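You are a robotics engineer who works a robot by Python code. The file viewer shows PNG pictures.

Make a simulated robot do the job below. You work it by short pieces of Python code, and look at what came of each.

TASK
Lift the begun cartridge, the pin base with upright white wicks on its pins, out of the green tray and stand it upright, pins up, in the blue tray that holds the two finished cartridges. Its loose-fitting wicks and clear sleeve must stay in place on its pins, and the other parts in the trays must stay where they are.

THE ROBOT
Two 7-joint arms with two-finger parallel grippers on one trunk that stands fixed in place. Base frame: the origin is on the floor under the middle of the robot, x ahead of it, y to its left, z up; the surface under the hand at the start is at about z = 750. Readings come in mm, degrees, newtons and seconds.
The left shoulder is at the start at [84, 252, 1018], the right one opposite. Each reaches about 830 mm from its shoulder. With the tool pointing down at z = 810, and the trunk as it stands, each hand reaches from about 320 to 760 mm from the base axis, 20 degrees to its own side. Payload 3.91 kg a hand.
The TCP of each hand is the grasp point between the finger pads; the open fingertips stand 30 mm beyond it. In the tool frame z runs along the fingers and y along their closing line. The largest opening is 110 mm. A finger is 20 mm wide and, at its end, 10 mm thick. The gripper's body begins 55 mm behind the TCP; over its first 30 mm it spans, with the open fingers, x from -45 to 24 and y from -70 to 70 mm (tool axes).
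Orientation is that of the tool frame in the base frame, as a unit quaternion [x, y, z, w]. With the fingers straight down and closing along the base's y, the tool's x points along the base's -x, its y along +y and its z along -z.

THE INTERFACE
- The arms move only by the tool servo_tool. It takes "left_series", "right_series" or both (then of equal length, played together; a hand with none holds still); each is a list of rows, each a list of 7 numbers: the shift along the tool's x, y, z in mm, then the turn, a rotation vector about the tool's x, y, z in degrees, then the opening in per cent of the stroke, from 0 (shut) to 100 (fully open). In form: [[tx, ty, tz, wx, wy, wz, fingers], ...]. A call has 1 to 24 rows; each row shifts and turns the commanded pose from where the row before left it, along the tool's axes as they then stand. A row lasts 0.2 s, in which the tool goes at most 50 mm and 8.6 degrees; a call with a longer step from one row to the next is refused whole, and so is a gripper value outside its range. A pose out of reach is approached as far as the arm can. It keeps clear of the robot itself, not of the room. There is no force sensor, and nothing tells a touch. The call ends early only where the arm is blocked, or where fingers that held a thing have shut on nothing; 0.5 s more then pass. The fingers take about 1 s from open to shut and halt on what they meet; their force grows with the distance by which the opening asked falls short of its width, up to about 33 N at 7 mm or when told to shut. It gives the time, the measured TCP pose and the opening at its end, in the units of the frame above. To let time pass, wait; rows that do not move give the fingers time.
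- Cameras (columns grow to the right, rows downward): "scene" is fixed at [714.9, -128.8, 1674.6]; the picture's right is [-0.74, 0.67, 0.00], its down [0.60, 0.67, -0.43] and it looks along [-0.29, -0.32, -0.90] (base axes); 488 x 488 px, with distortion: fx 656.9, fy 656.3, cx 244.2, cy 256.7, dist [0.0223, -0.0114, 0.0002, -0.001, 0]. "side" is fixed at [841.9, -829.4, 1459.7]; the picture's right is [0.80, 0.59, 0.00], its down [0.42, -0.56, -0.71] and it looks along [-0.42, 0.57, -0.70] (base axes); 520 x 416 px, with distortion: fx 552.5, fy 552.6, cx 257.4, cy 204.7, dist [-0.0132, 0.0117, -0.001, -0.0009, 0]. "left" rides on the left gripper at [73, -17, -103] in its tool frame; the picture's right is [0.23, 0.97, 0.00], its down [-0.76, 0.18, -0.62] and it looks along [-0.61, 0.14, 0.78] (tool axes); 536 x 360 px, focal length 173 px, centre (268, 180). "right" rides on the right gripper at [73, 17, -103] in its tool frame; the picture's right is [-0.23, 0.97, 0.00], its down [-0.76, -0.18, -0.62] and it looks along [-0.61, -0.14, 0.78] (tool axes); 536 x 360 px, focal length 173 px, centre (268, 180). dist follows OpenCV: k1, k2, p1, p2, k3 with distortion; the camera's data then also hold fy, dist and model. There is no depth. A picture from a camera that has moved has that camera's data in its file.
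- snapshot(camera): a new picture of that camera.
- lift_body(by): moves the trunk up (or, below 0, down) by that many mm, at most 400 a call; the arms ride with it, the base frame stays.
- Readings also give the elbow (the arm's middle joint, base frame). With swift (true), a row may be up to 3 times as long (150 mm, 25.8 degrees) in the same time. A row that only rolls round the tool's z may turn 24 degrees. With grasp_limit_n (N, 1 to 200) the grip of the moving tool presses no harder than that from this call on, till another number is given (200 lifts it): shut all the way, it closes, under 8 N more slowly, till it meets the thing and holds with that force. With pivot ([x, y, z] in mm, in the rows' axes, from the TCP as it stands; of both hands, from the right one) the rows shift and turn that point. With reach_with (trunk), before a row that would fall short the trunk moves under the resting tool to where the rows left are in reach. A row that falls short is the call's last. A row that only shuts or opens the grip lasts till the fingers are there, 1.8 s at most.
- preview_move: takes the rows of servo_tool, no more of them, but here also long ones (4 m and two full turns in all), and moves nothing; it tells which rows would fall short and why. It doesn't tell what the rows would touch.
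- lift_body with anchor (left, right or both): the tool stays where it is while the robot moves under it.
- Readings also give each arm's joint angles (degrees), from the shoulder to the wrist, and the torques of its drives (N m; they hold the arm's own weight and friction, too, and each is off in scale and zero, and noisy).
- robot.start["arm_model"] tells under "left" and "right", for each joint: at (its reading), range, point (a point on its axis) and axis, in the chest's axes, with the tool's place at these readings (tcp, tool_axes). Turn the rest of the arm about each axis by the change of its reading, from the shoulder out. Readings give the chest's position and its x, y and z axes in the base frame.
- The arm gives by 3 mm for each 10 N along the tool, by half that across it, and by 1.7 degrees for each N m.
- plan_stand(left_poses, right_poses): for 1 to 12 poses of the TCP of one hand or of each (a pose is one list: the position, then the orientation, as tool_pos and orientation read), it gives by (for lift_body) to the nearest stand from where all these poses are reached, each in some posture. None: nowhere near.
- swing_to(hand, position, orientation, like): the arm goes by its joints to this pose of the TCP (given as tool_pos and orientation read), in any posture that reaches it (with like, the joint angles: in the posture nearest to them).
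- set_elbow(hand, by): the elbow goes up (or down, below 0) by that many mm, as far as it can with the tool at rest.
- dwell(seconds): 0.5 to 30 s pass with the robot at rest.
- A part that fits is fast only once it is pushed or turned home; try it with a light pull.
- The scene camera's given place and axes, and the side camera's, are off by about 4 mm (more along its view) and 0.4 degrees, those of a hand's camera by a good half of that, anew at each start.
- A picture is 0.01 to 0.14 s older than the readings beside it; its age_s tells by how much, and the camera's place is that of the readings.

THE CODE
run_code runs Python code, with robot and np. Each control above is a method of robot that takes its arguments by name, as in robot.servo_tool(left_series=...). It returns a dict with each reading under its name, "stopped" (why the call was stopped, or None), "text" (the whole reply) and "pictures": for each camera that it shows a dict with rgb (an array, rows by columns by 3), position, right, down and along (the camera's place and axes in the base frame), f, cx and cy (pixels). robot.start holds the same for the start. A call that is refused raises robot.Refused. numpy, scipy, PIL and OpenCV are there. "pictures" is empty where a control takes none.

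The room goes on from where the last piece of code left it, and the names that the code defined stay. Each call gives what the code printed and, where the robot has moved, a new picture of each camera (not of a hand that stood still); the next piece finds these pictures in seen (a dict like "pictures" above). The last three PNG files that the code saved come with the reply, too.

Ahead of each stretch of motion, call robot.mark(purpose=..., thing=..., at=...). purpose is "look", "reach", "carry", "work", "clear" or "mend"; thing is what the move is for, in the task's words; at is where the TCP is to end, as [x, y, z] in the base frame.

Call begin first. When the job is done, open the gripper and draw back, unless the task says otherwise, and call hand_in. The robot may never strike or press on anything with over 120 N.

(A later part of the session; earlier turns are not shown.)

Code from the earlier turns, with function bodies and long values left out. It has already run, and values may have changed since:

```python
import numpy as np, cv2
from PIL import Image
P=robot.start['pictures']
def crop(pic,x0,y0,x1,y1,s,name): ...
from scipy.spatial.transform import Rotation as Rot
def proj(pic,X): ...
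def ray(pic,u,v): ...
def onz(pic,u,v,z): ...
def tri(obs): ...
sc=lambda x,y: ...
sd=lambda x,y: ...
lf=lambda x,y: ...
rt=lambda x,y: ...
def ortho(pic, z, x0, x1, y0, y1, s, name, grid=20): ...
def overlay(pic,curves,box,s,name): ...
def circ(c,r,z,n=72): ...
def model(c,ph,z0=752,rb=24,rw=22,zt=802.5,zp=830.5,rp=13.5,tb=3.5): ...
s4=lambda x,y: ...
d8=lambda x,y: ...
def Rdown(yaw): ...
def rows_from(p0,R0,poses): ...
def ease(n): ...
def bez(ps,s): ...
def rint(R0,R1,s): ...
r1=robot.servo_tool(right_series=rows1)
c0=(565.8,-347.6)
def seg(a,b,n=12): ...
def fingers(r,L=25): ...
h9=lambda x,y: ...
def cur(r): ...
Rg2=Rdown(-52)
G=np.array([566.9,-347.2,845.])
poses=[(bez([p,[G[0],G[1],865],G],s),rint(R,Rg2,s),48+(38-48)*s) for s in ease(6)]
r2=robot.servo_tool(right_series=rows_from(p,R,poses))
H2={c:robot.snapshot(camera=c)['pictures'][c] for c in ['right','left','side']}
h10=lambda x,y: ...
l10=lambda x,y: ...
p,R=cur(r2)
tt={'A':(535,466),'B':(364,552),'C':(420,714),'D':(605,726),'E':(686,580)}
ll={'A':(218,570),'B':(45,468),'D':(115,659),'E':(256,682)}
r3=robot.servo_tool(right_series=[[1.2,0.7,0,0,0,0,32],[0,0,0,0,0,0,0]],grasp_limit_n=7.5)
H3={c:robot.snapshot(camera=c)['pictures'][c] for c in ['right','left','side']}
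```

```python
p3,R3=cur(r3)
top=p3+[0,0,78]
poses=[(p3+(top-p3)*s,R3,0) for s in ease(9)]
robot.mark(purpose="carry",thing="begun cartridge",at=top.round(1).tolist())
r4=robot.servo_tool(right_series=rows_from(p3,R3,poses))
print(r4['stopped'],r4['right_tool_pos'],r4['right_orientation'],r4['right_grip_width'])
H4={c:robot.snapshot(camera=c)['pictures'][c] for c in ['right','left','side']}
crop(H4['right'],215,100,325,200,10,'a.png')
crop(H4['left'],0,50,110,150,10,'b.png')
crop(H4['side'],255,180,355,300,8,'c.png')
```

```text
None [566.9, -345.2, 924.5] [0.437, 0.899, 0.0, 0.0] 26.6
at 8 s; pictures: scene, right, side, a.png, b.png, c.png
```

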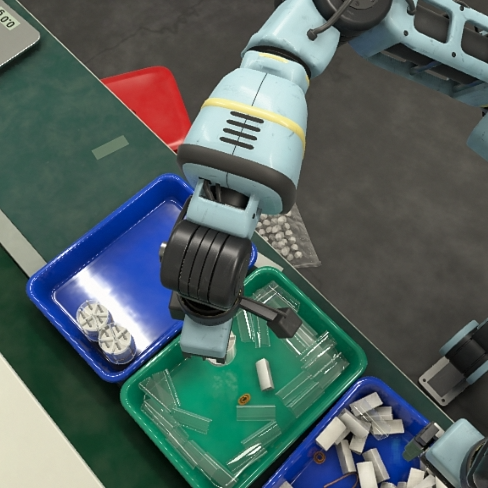

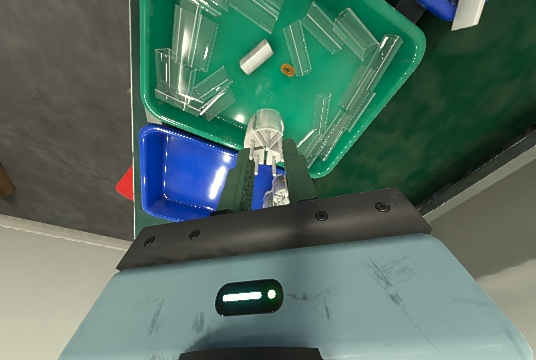

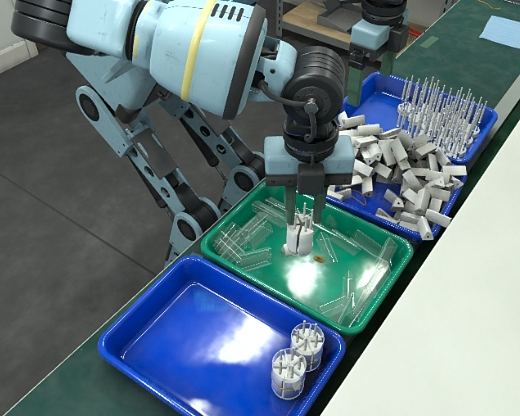

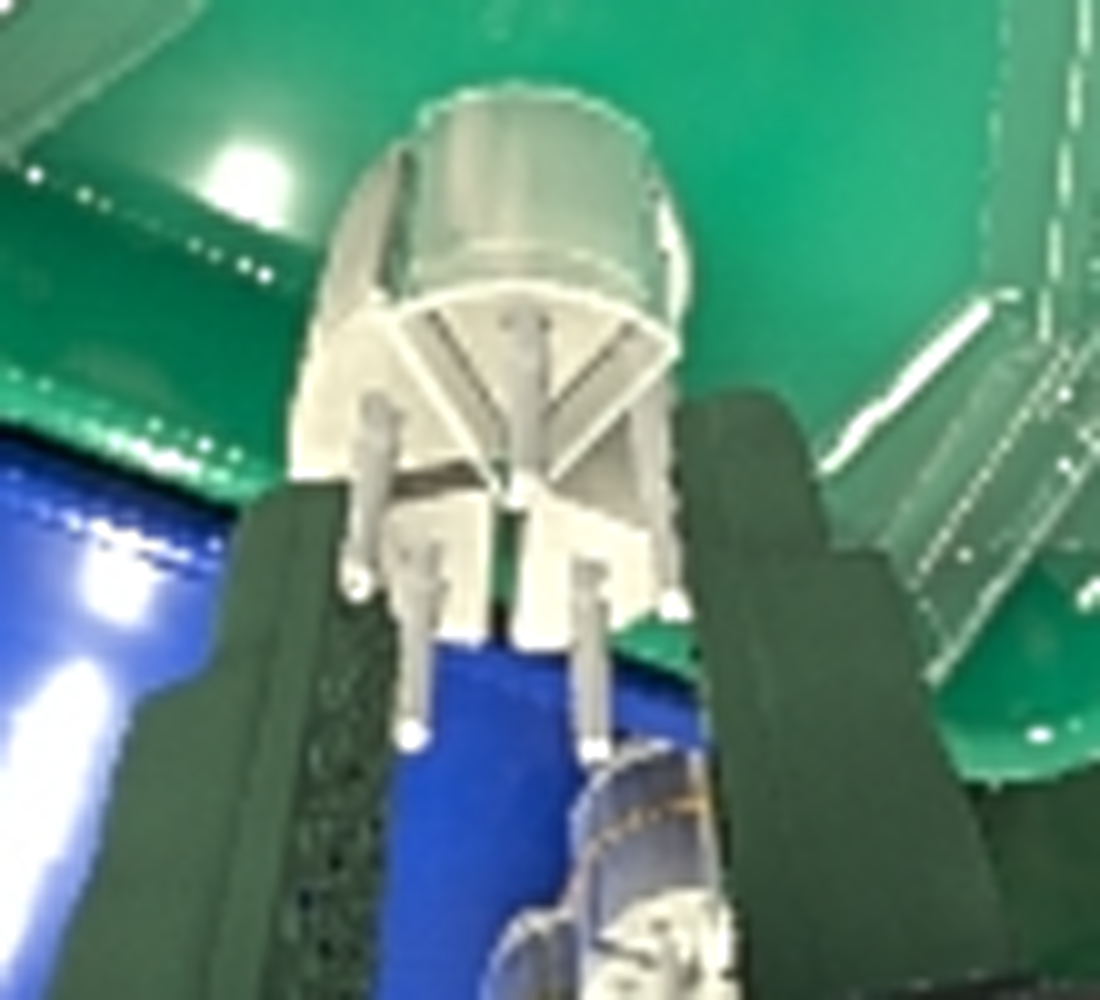

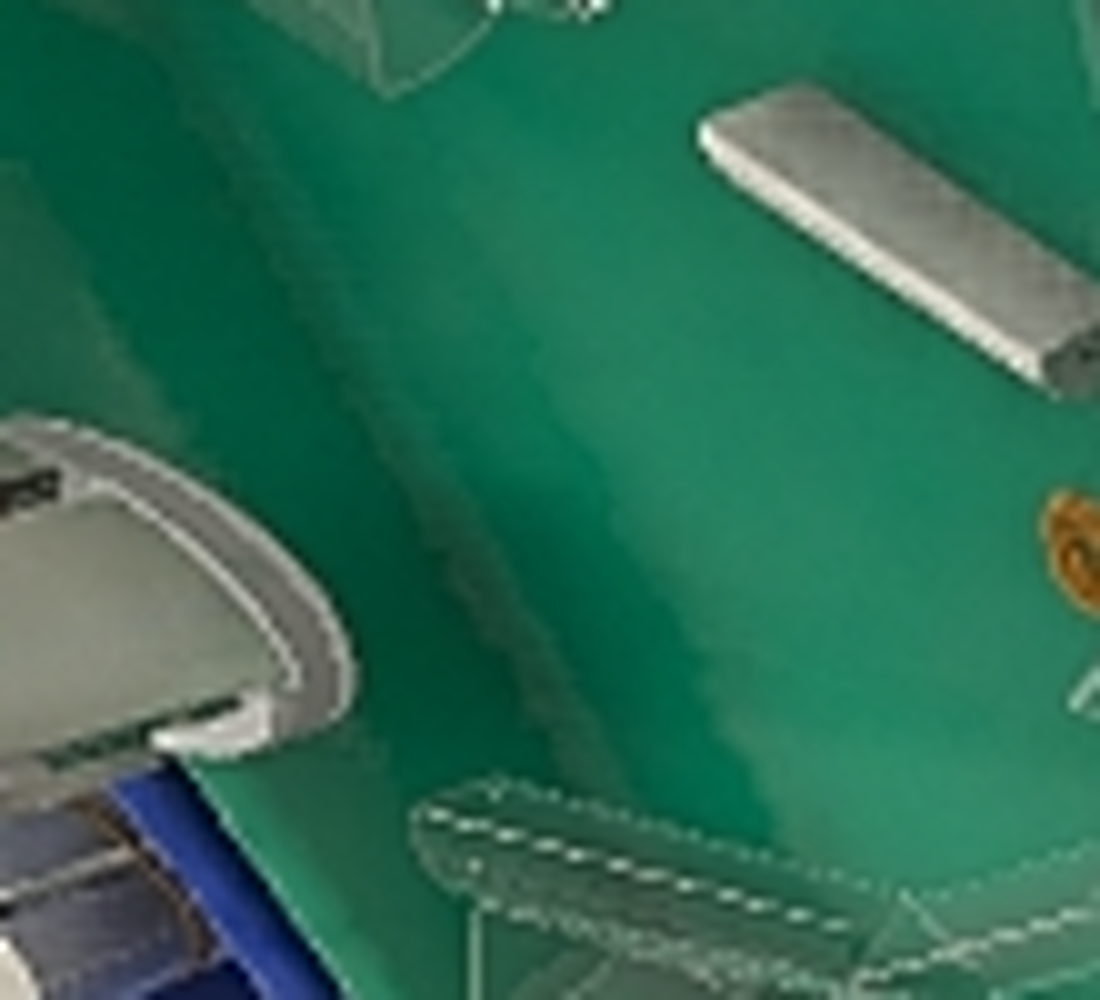

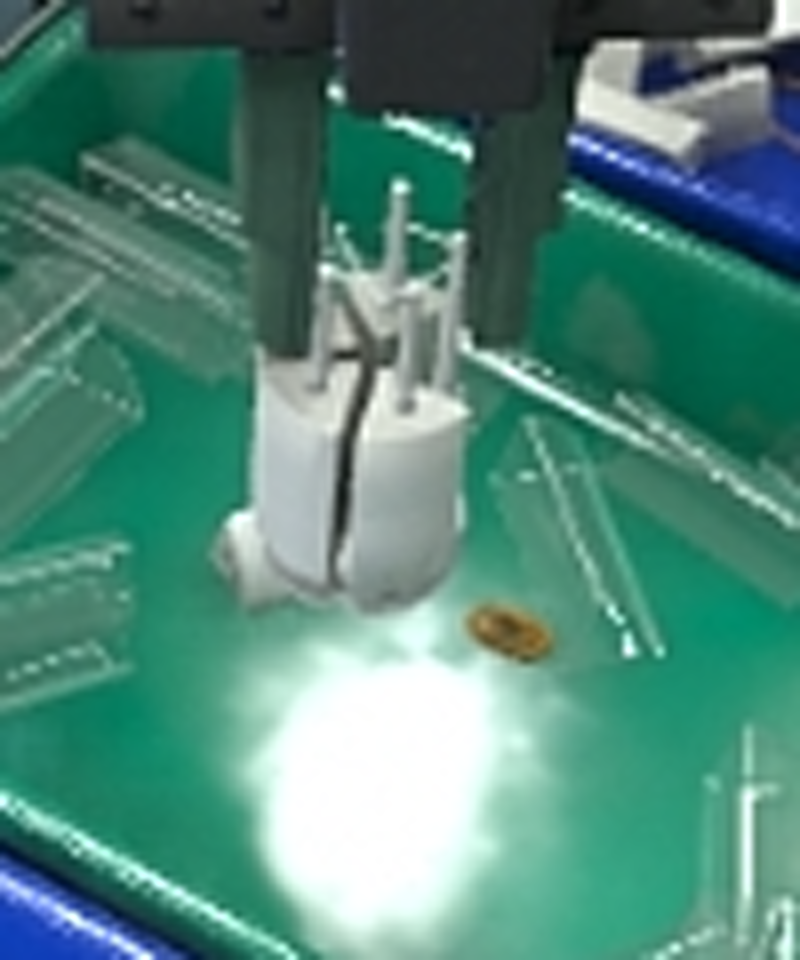

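```python
p4,R4=cur(r4)
T=np.array([570,-525,845.9])
n=22
t=np.arange(1,n+1)/n;S=10*t**3-15*t**4+6*t**5
S=0.5*S+0.5*ease(n)
poses=[(bez([p4,[568,-450,930],[570,-525,945],[570,-525,885],T],s),R4,0) for s in S]
print(np.round([q for q,_,_ in poses],1))
assert all(q[2]-94>815 for q,_,_ in poses if -470<q[1]<-370)
rows=rows_from(p4,R4,poses)
pv=robot.preview_move(right_series=rows)['text'];print(pv)
if 'every row' in pv:
    robot.mark(purpose="carry",thing="begun cartridge",at=T.tolist())
    r5=robot.servo_tool(right_series=rows)
    print(r5['text'])
    H5={c:robot.snapshot(camera=c)['pictures'][c] for c in ['right','scene','side']}
    crop(H5['right'],215,100,325,200,10,'a.png')
    u,v=proj(H5['side'],[570,-525,795])[0].astype(int)
    crop(H5['side'],u-50,v-50,u+50,v+50,10,'b.png')
    overlay(H5['side'],model((569,-527),38,rb=21,rw=21.5),(u-50,v-50,u+50,v+50),10,'c.png')
```

```text
[[ 566.9 -346.6  924.6]
 [ 567.  -351.4  924.8]
 [ 567.1 -359.9  925.3]
 [ 567.2 -372.   926.1]
 [ 567.4 -387.5  927.1]
 [ 567.7 -405.5  928.1]
 [ 568.  -425.1  928.9]
 [ 568.3 -444.9  928.8]
 [ 568.7 -463.9  927.4]
 [ 569.  -480.8  924.2]
 [ 569.3 -495.   918.8]
 [ 569.5 -506.1  911.3]
 [ 569.7 -514.   902.2]
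 [ 569.9 -519.2  892. ]
 [ 569.9 -522.3  881.7]
 [ 570.  -523.9  872. ]
 [ 570.  -524.7  863.5]
 [ 570.  -524.9  856.7]
 [ 570.  -525.   851.6]
 [ 570.  -525.   848.3]
 [ 570.  -525.   846.4]
 [ 570.  -525.   845.9]]
every row is in reach
clock: 13.0
left_tool_pos: [501.9, -32.7, 954.7]
left_orientation: [0.001, 1.0, 0.001, 0.0]
left_grip_width: 110.1
left_joint angles: [129.4, 4.5, -73.4, 82.6, -87.5, 107.3, -100.9]
left_joint torques: [18.21, 0.45, 7.64, -0.32, -0.07, -0.2, 0.06]
left_elbow: [414.9, 249.6, 1051.5]
right_tool_pos: [569.0, -526.0, 845.9]
right_orientation: [0.437, 0.899, 0.0, 0.0]
right_grip_width: 26.6
right_joint angles: [-21.6, 125.6, 35.3, 70.4, 117.7, -73.2, 54.5]
right_joint torques: [15.31, 4.38, 6.25, -1.67, -0.11, -0.2, 0.0]
right_elbow: [271.3, -512.5, 1111.8]
right joints allow a turn about the tool's z of: [130.0, -230.0]
trunk travel left (down, up): [-278.0, 237.0]
chest position: [68.5, 0.3, 1029.0]
chest axes: [[0.8211, -0.0001, -0.5709], [0.0, 1.0, -0.0001], [0.5709, 0.0001, 0.8211]]
at 13 s; pictures: scene, right, side, a.png, b.png, c.png
```

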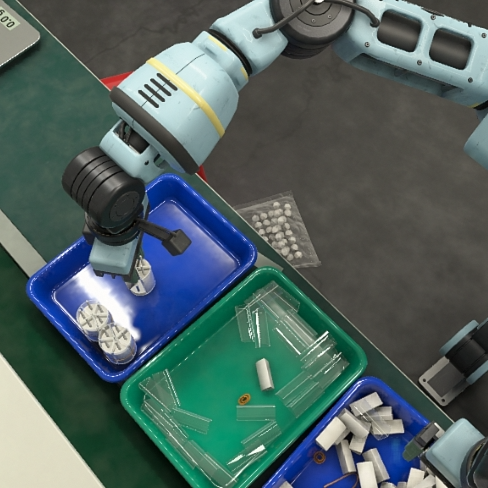

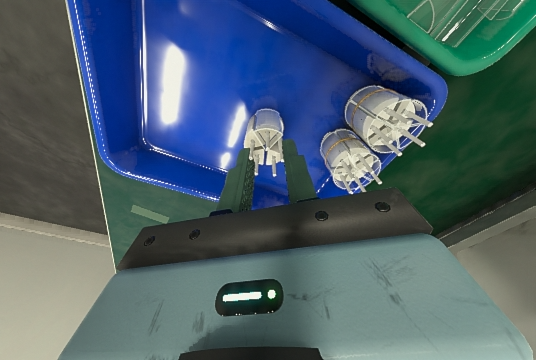

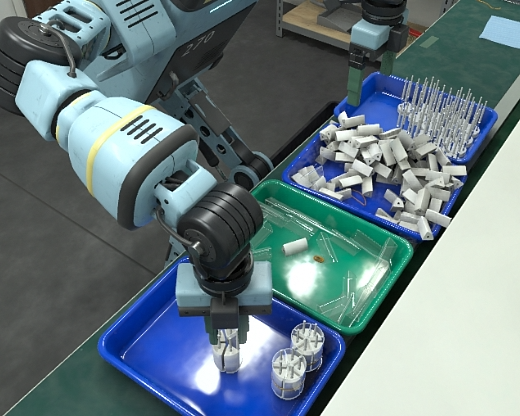

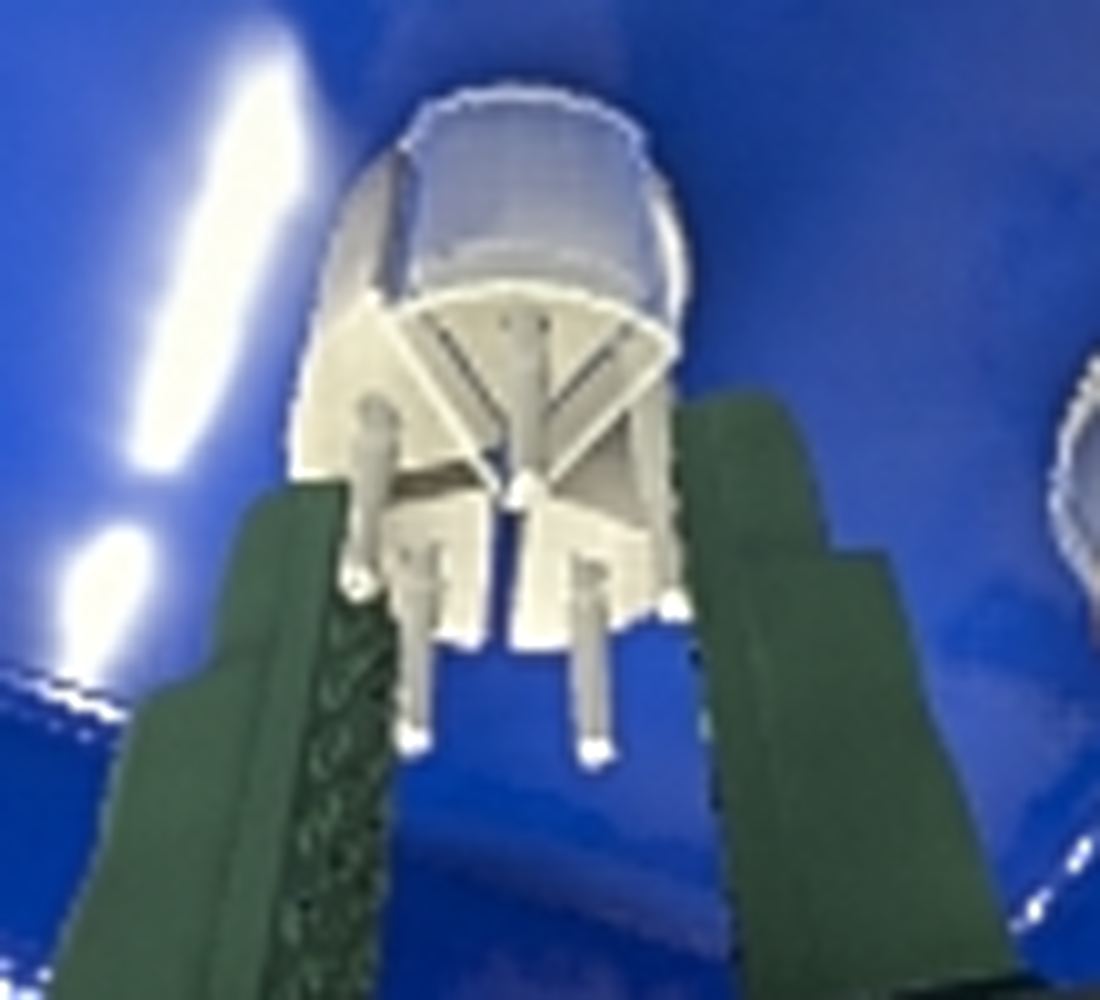

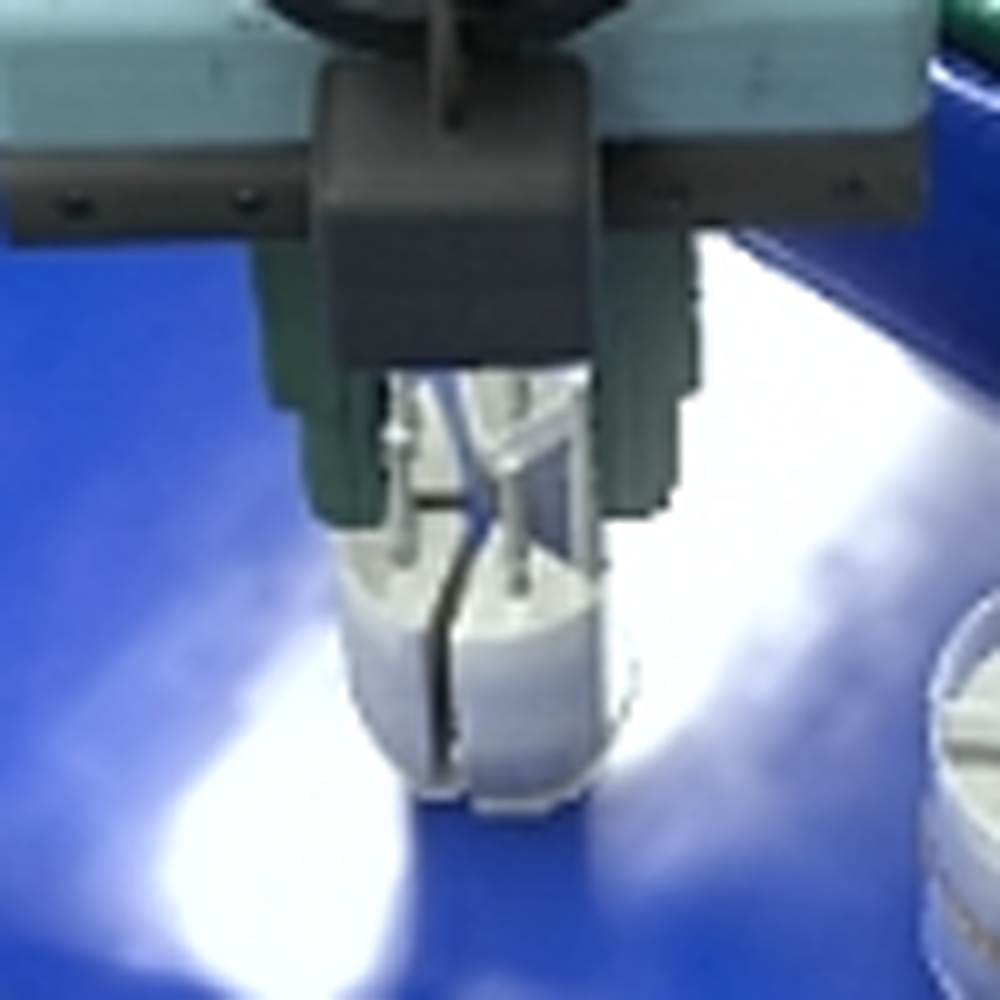

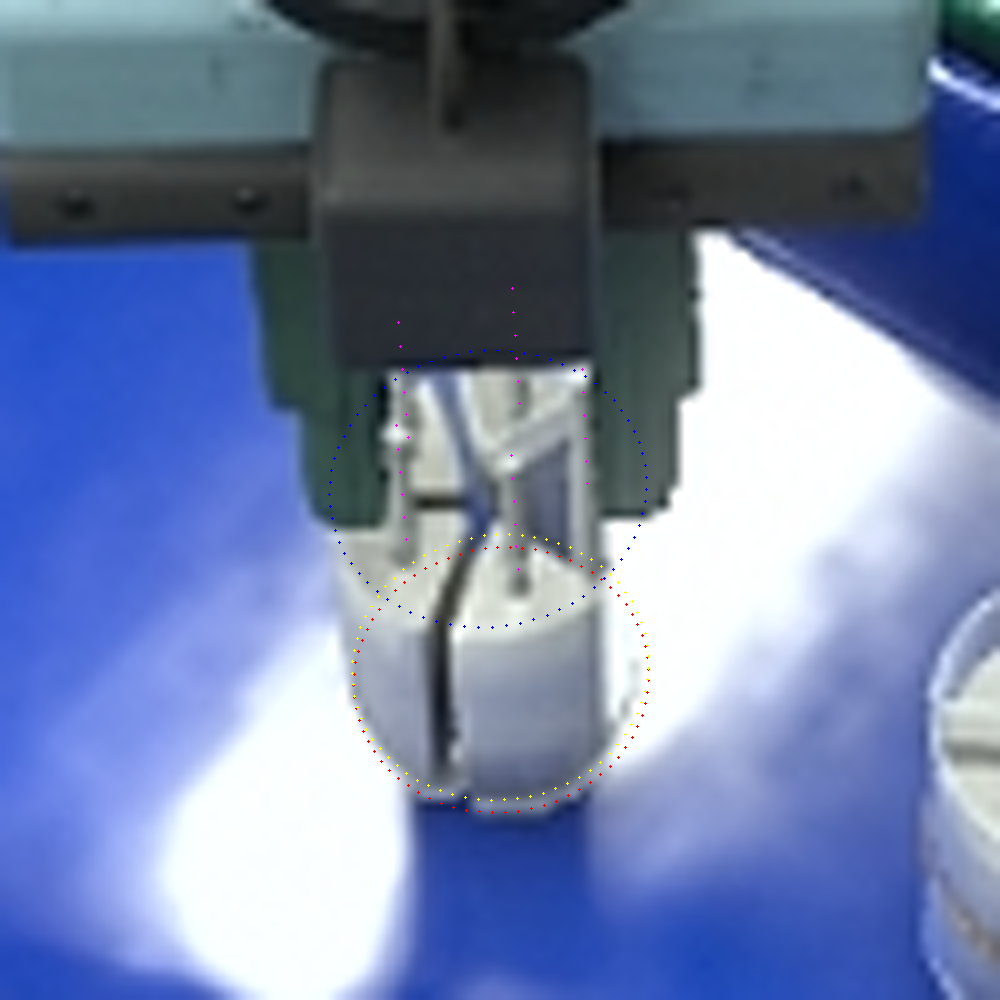

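```python
crop(H5['right'],315,80,440,200,8,'a.png')
crop(H5['side'],250,300,350,416,8,'b.png')
crop(H5['scene'],65,245,175,370,8,'c.png')
```

```text
at 13 s; pictures: a.png, b.png, c.png
```

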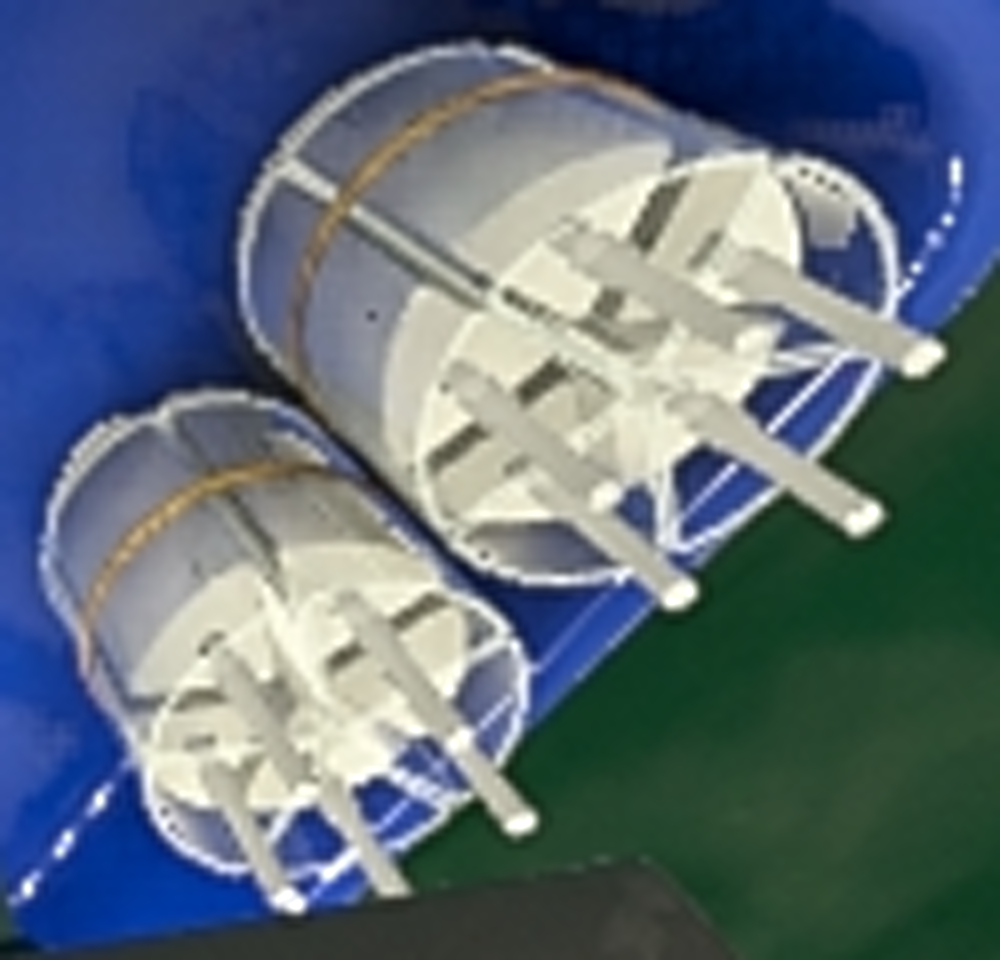

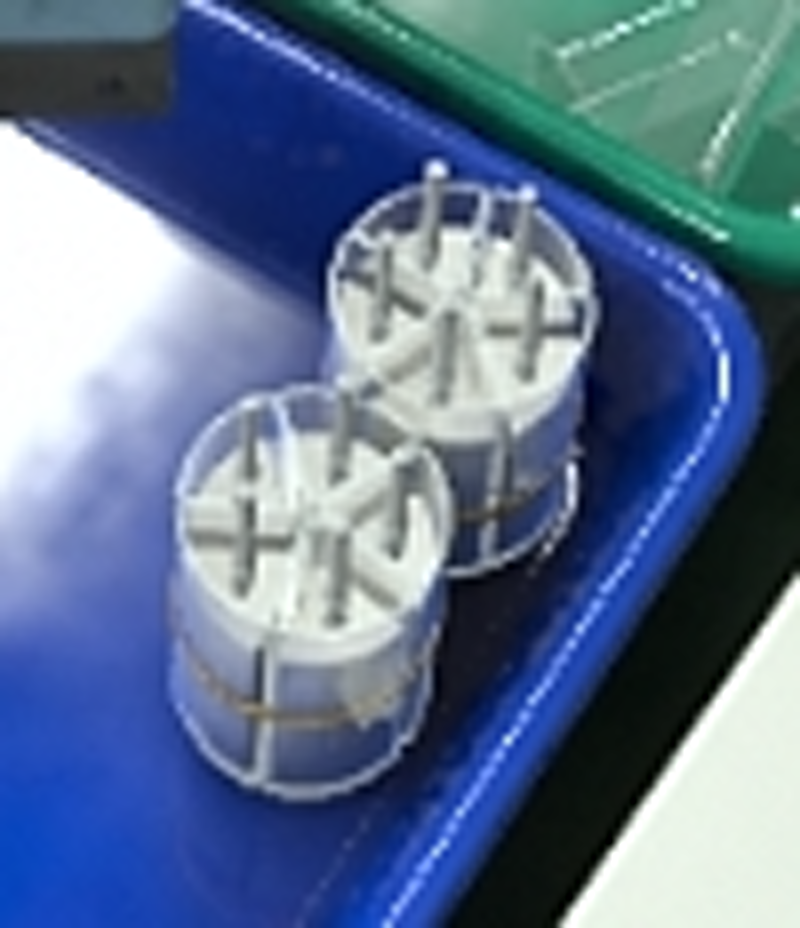

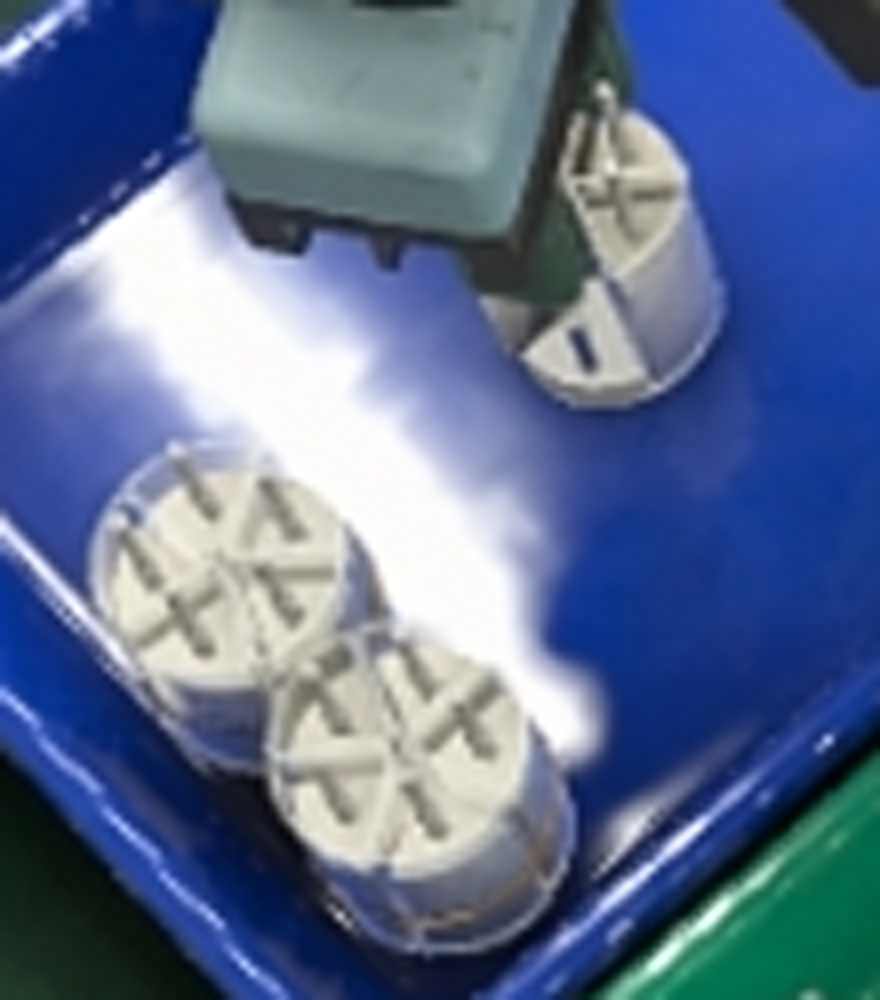

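```python
h8=lambda x,y:(H5['right'],315+x/8,80+y/8)
z=[tri([h8(750,338),d8(437,168)]),tri([h8(925,354),d8(528,192)])]
held=[tri([(H5['right'],215+41.2,100+73.8),(H5['side'],u-50+39.6,v-50+43.4)]),tri([(H5['right'],215+59.5,100+75.0),(H5['side'],u-50+51,v-50+46.2)])]
print(z,held)
dz=np.mean([a[0][2] for a in held])-np.mean([a[0][2] for a in z]);print('held - finished',dz)
if abs(dz)<2:
    p5,R5=cur(r5)
    E=p5+[0,0,120]
    poses=[(p5,R5,32),(p5,R5,44)]+[(p5+(E-p5)*s,R5,44+(100-44)*s) for s in ease(9)]
    rows=rows_from(p5,R5,poses)
    pv=robot.preview_move(right_series=rows)['text'];print(pv)
    robot.mark(purpose="clear",thing="begun cartridge",at=E.round(1).tolist())
    r6=robot.servo_tool(right_series=rows)
    print(r6['stopped'],r6['right_tool_pos'],r6['right_grip_width'])
    H6={c:robot.snapshot(camera=c)['pictures'][c] for c in ['right','scene','side','left']}
    crop(H6['right'],225,70,365,150,8,'a.png')
    crop(H6['side'],190,300,340,416,7,'b.png')
    im=np.hstack([P['scene']['rgb'][230:488,60:380],H6['scene']['rgb'][230:488,60:380]])
    Image.fromarray(cv2.resize(im,None,fx=2.5,fy=2.5,interpolation=cv2.INTER_CUBIC)).save('c.png')
```

```text
[(array([ 645.1, -456.9,  832. ]), [0.6, 0.6]), (array([ 659.9, -451.7,  832. ]), [0.4, 0.4])] [(array([ 566.7, -542. ,  832.5]), [0.3, 0.3]), (array([ 581.3, -536.5,  832.5]), [0.4, 0.4])]
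held - finished 0.5
every row is in reach
None [570.0, -525.9, 966.5] 108.4
at 16 s; pictures: scene, right, side, a.png, b.png, c.png
```

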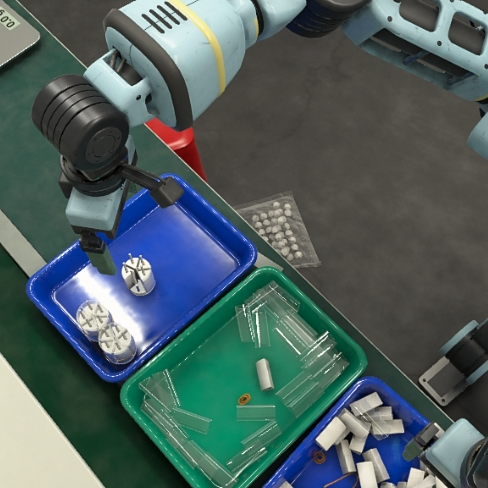

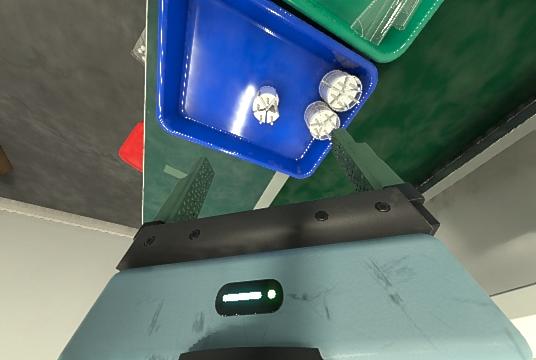

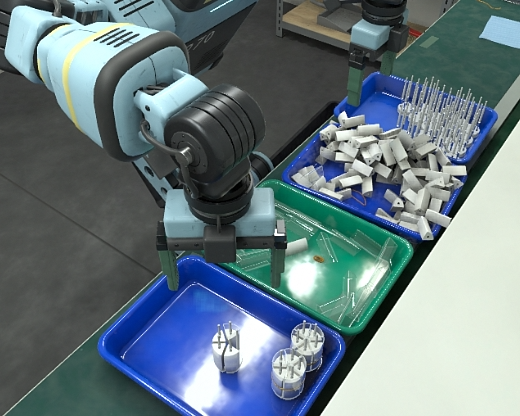

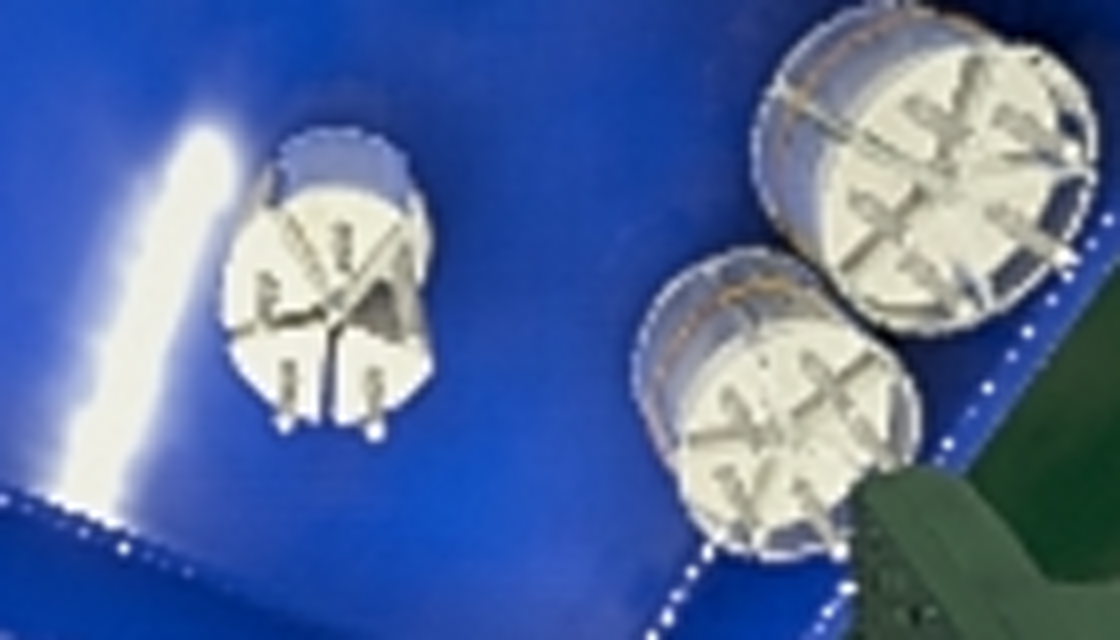

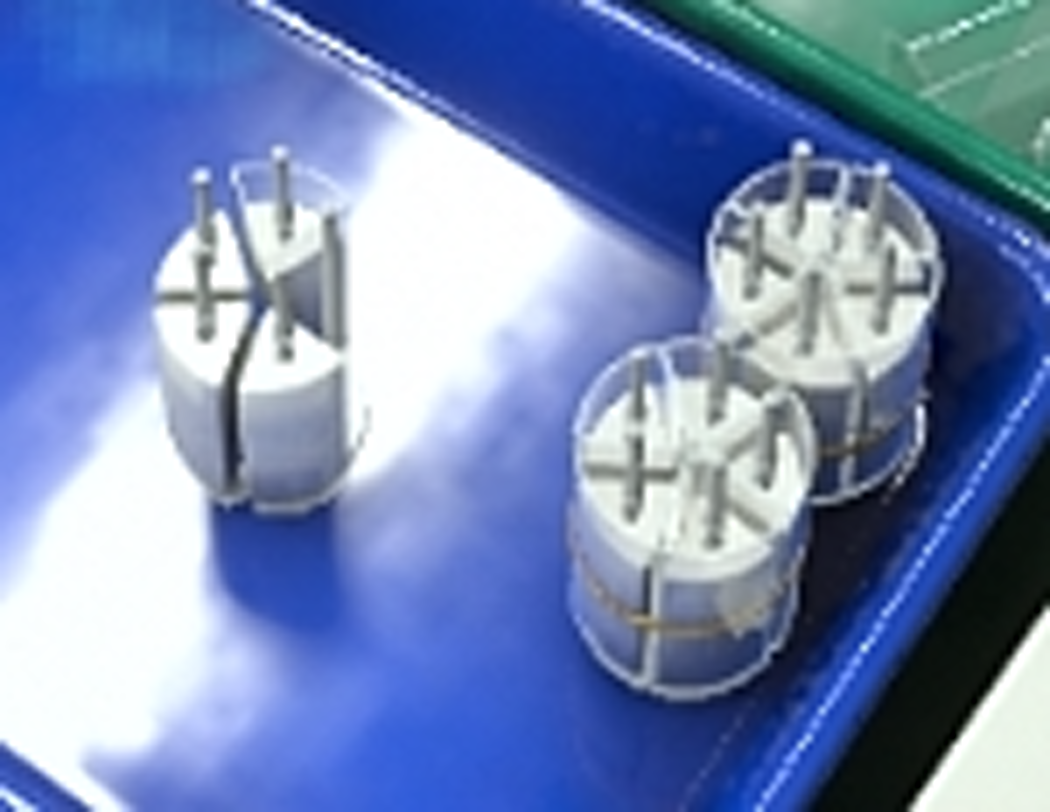

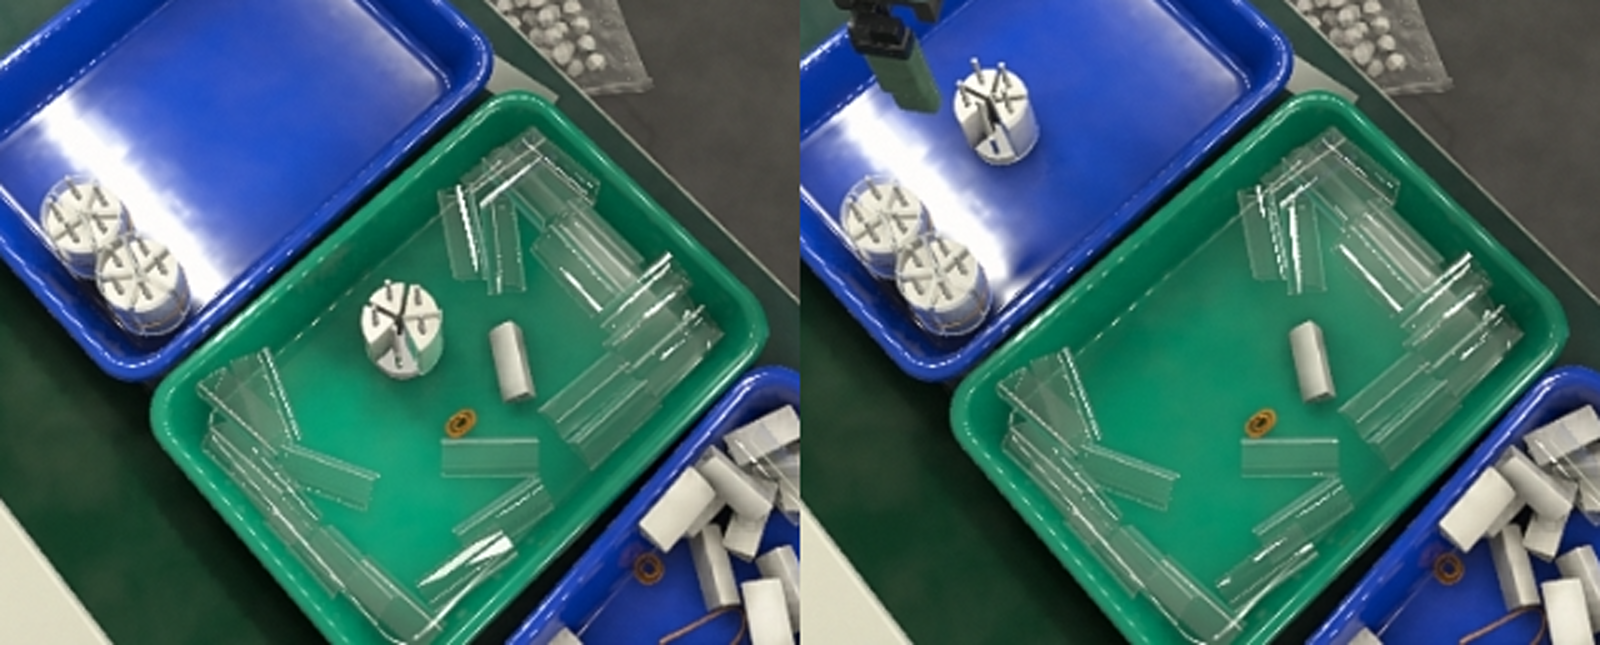

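Request:
hand_in()

```text
Handed in.
```

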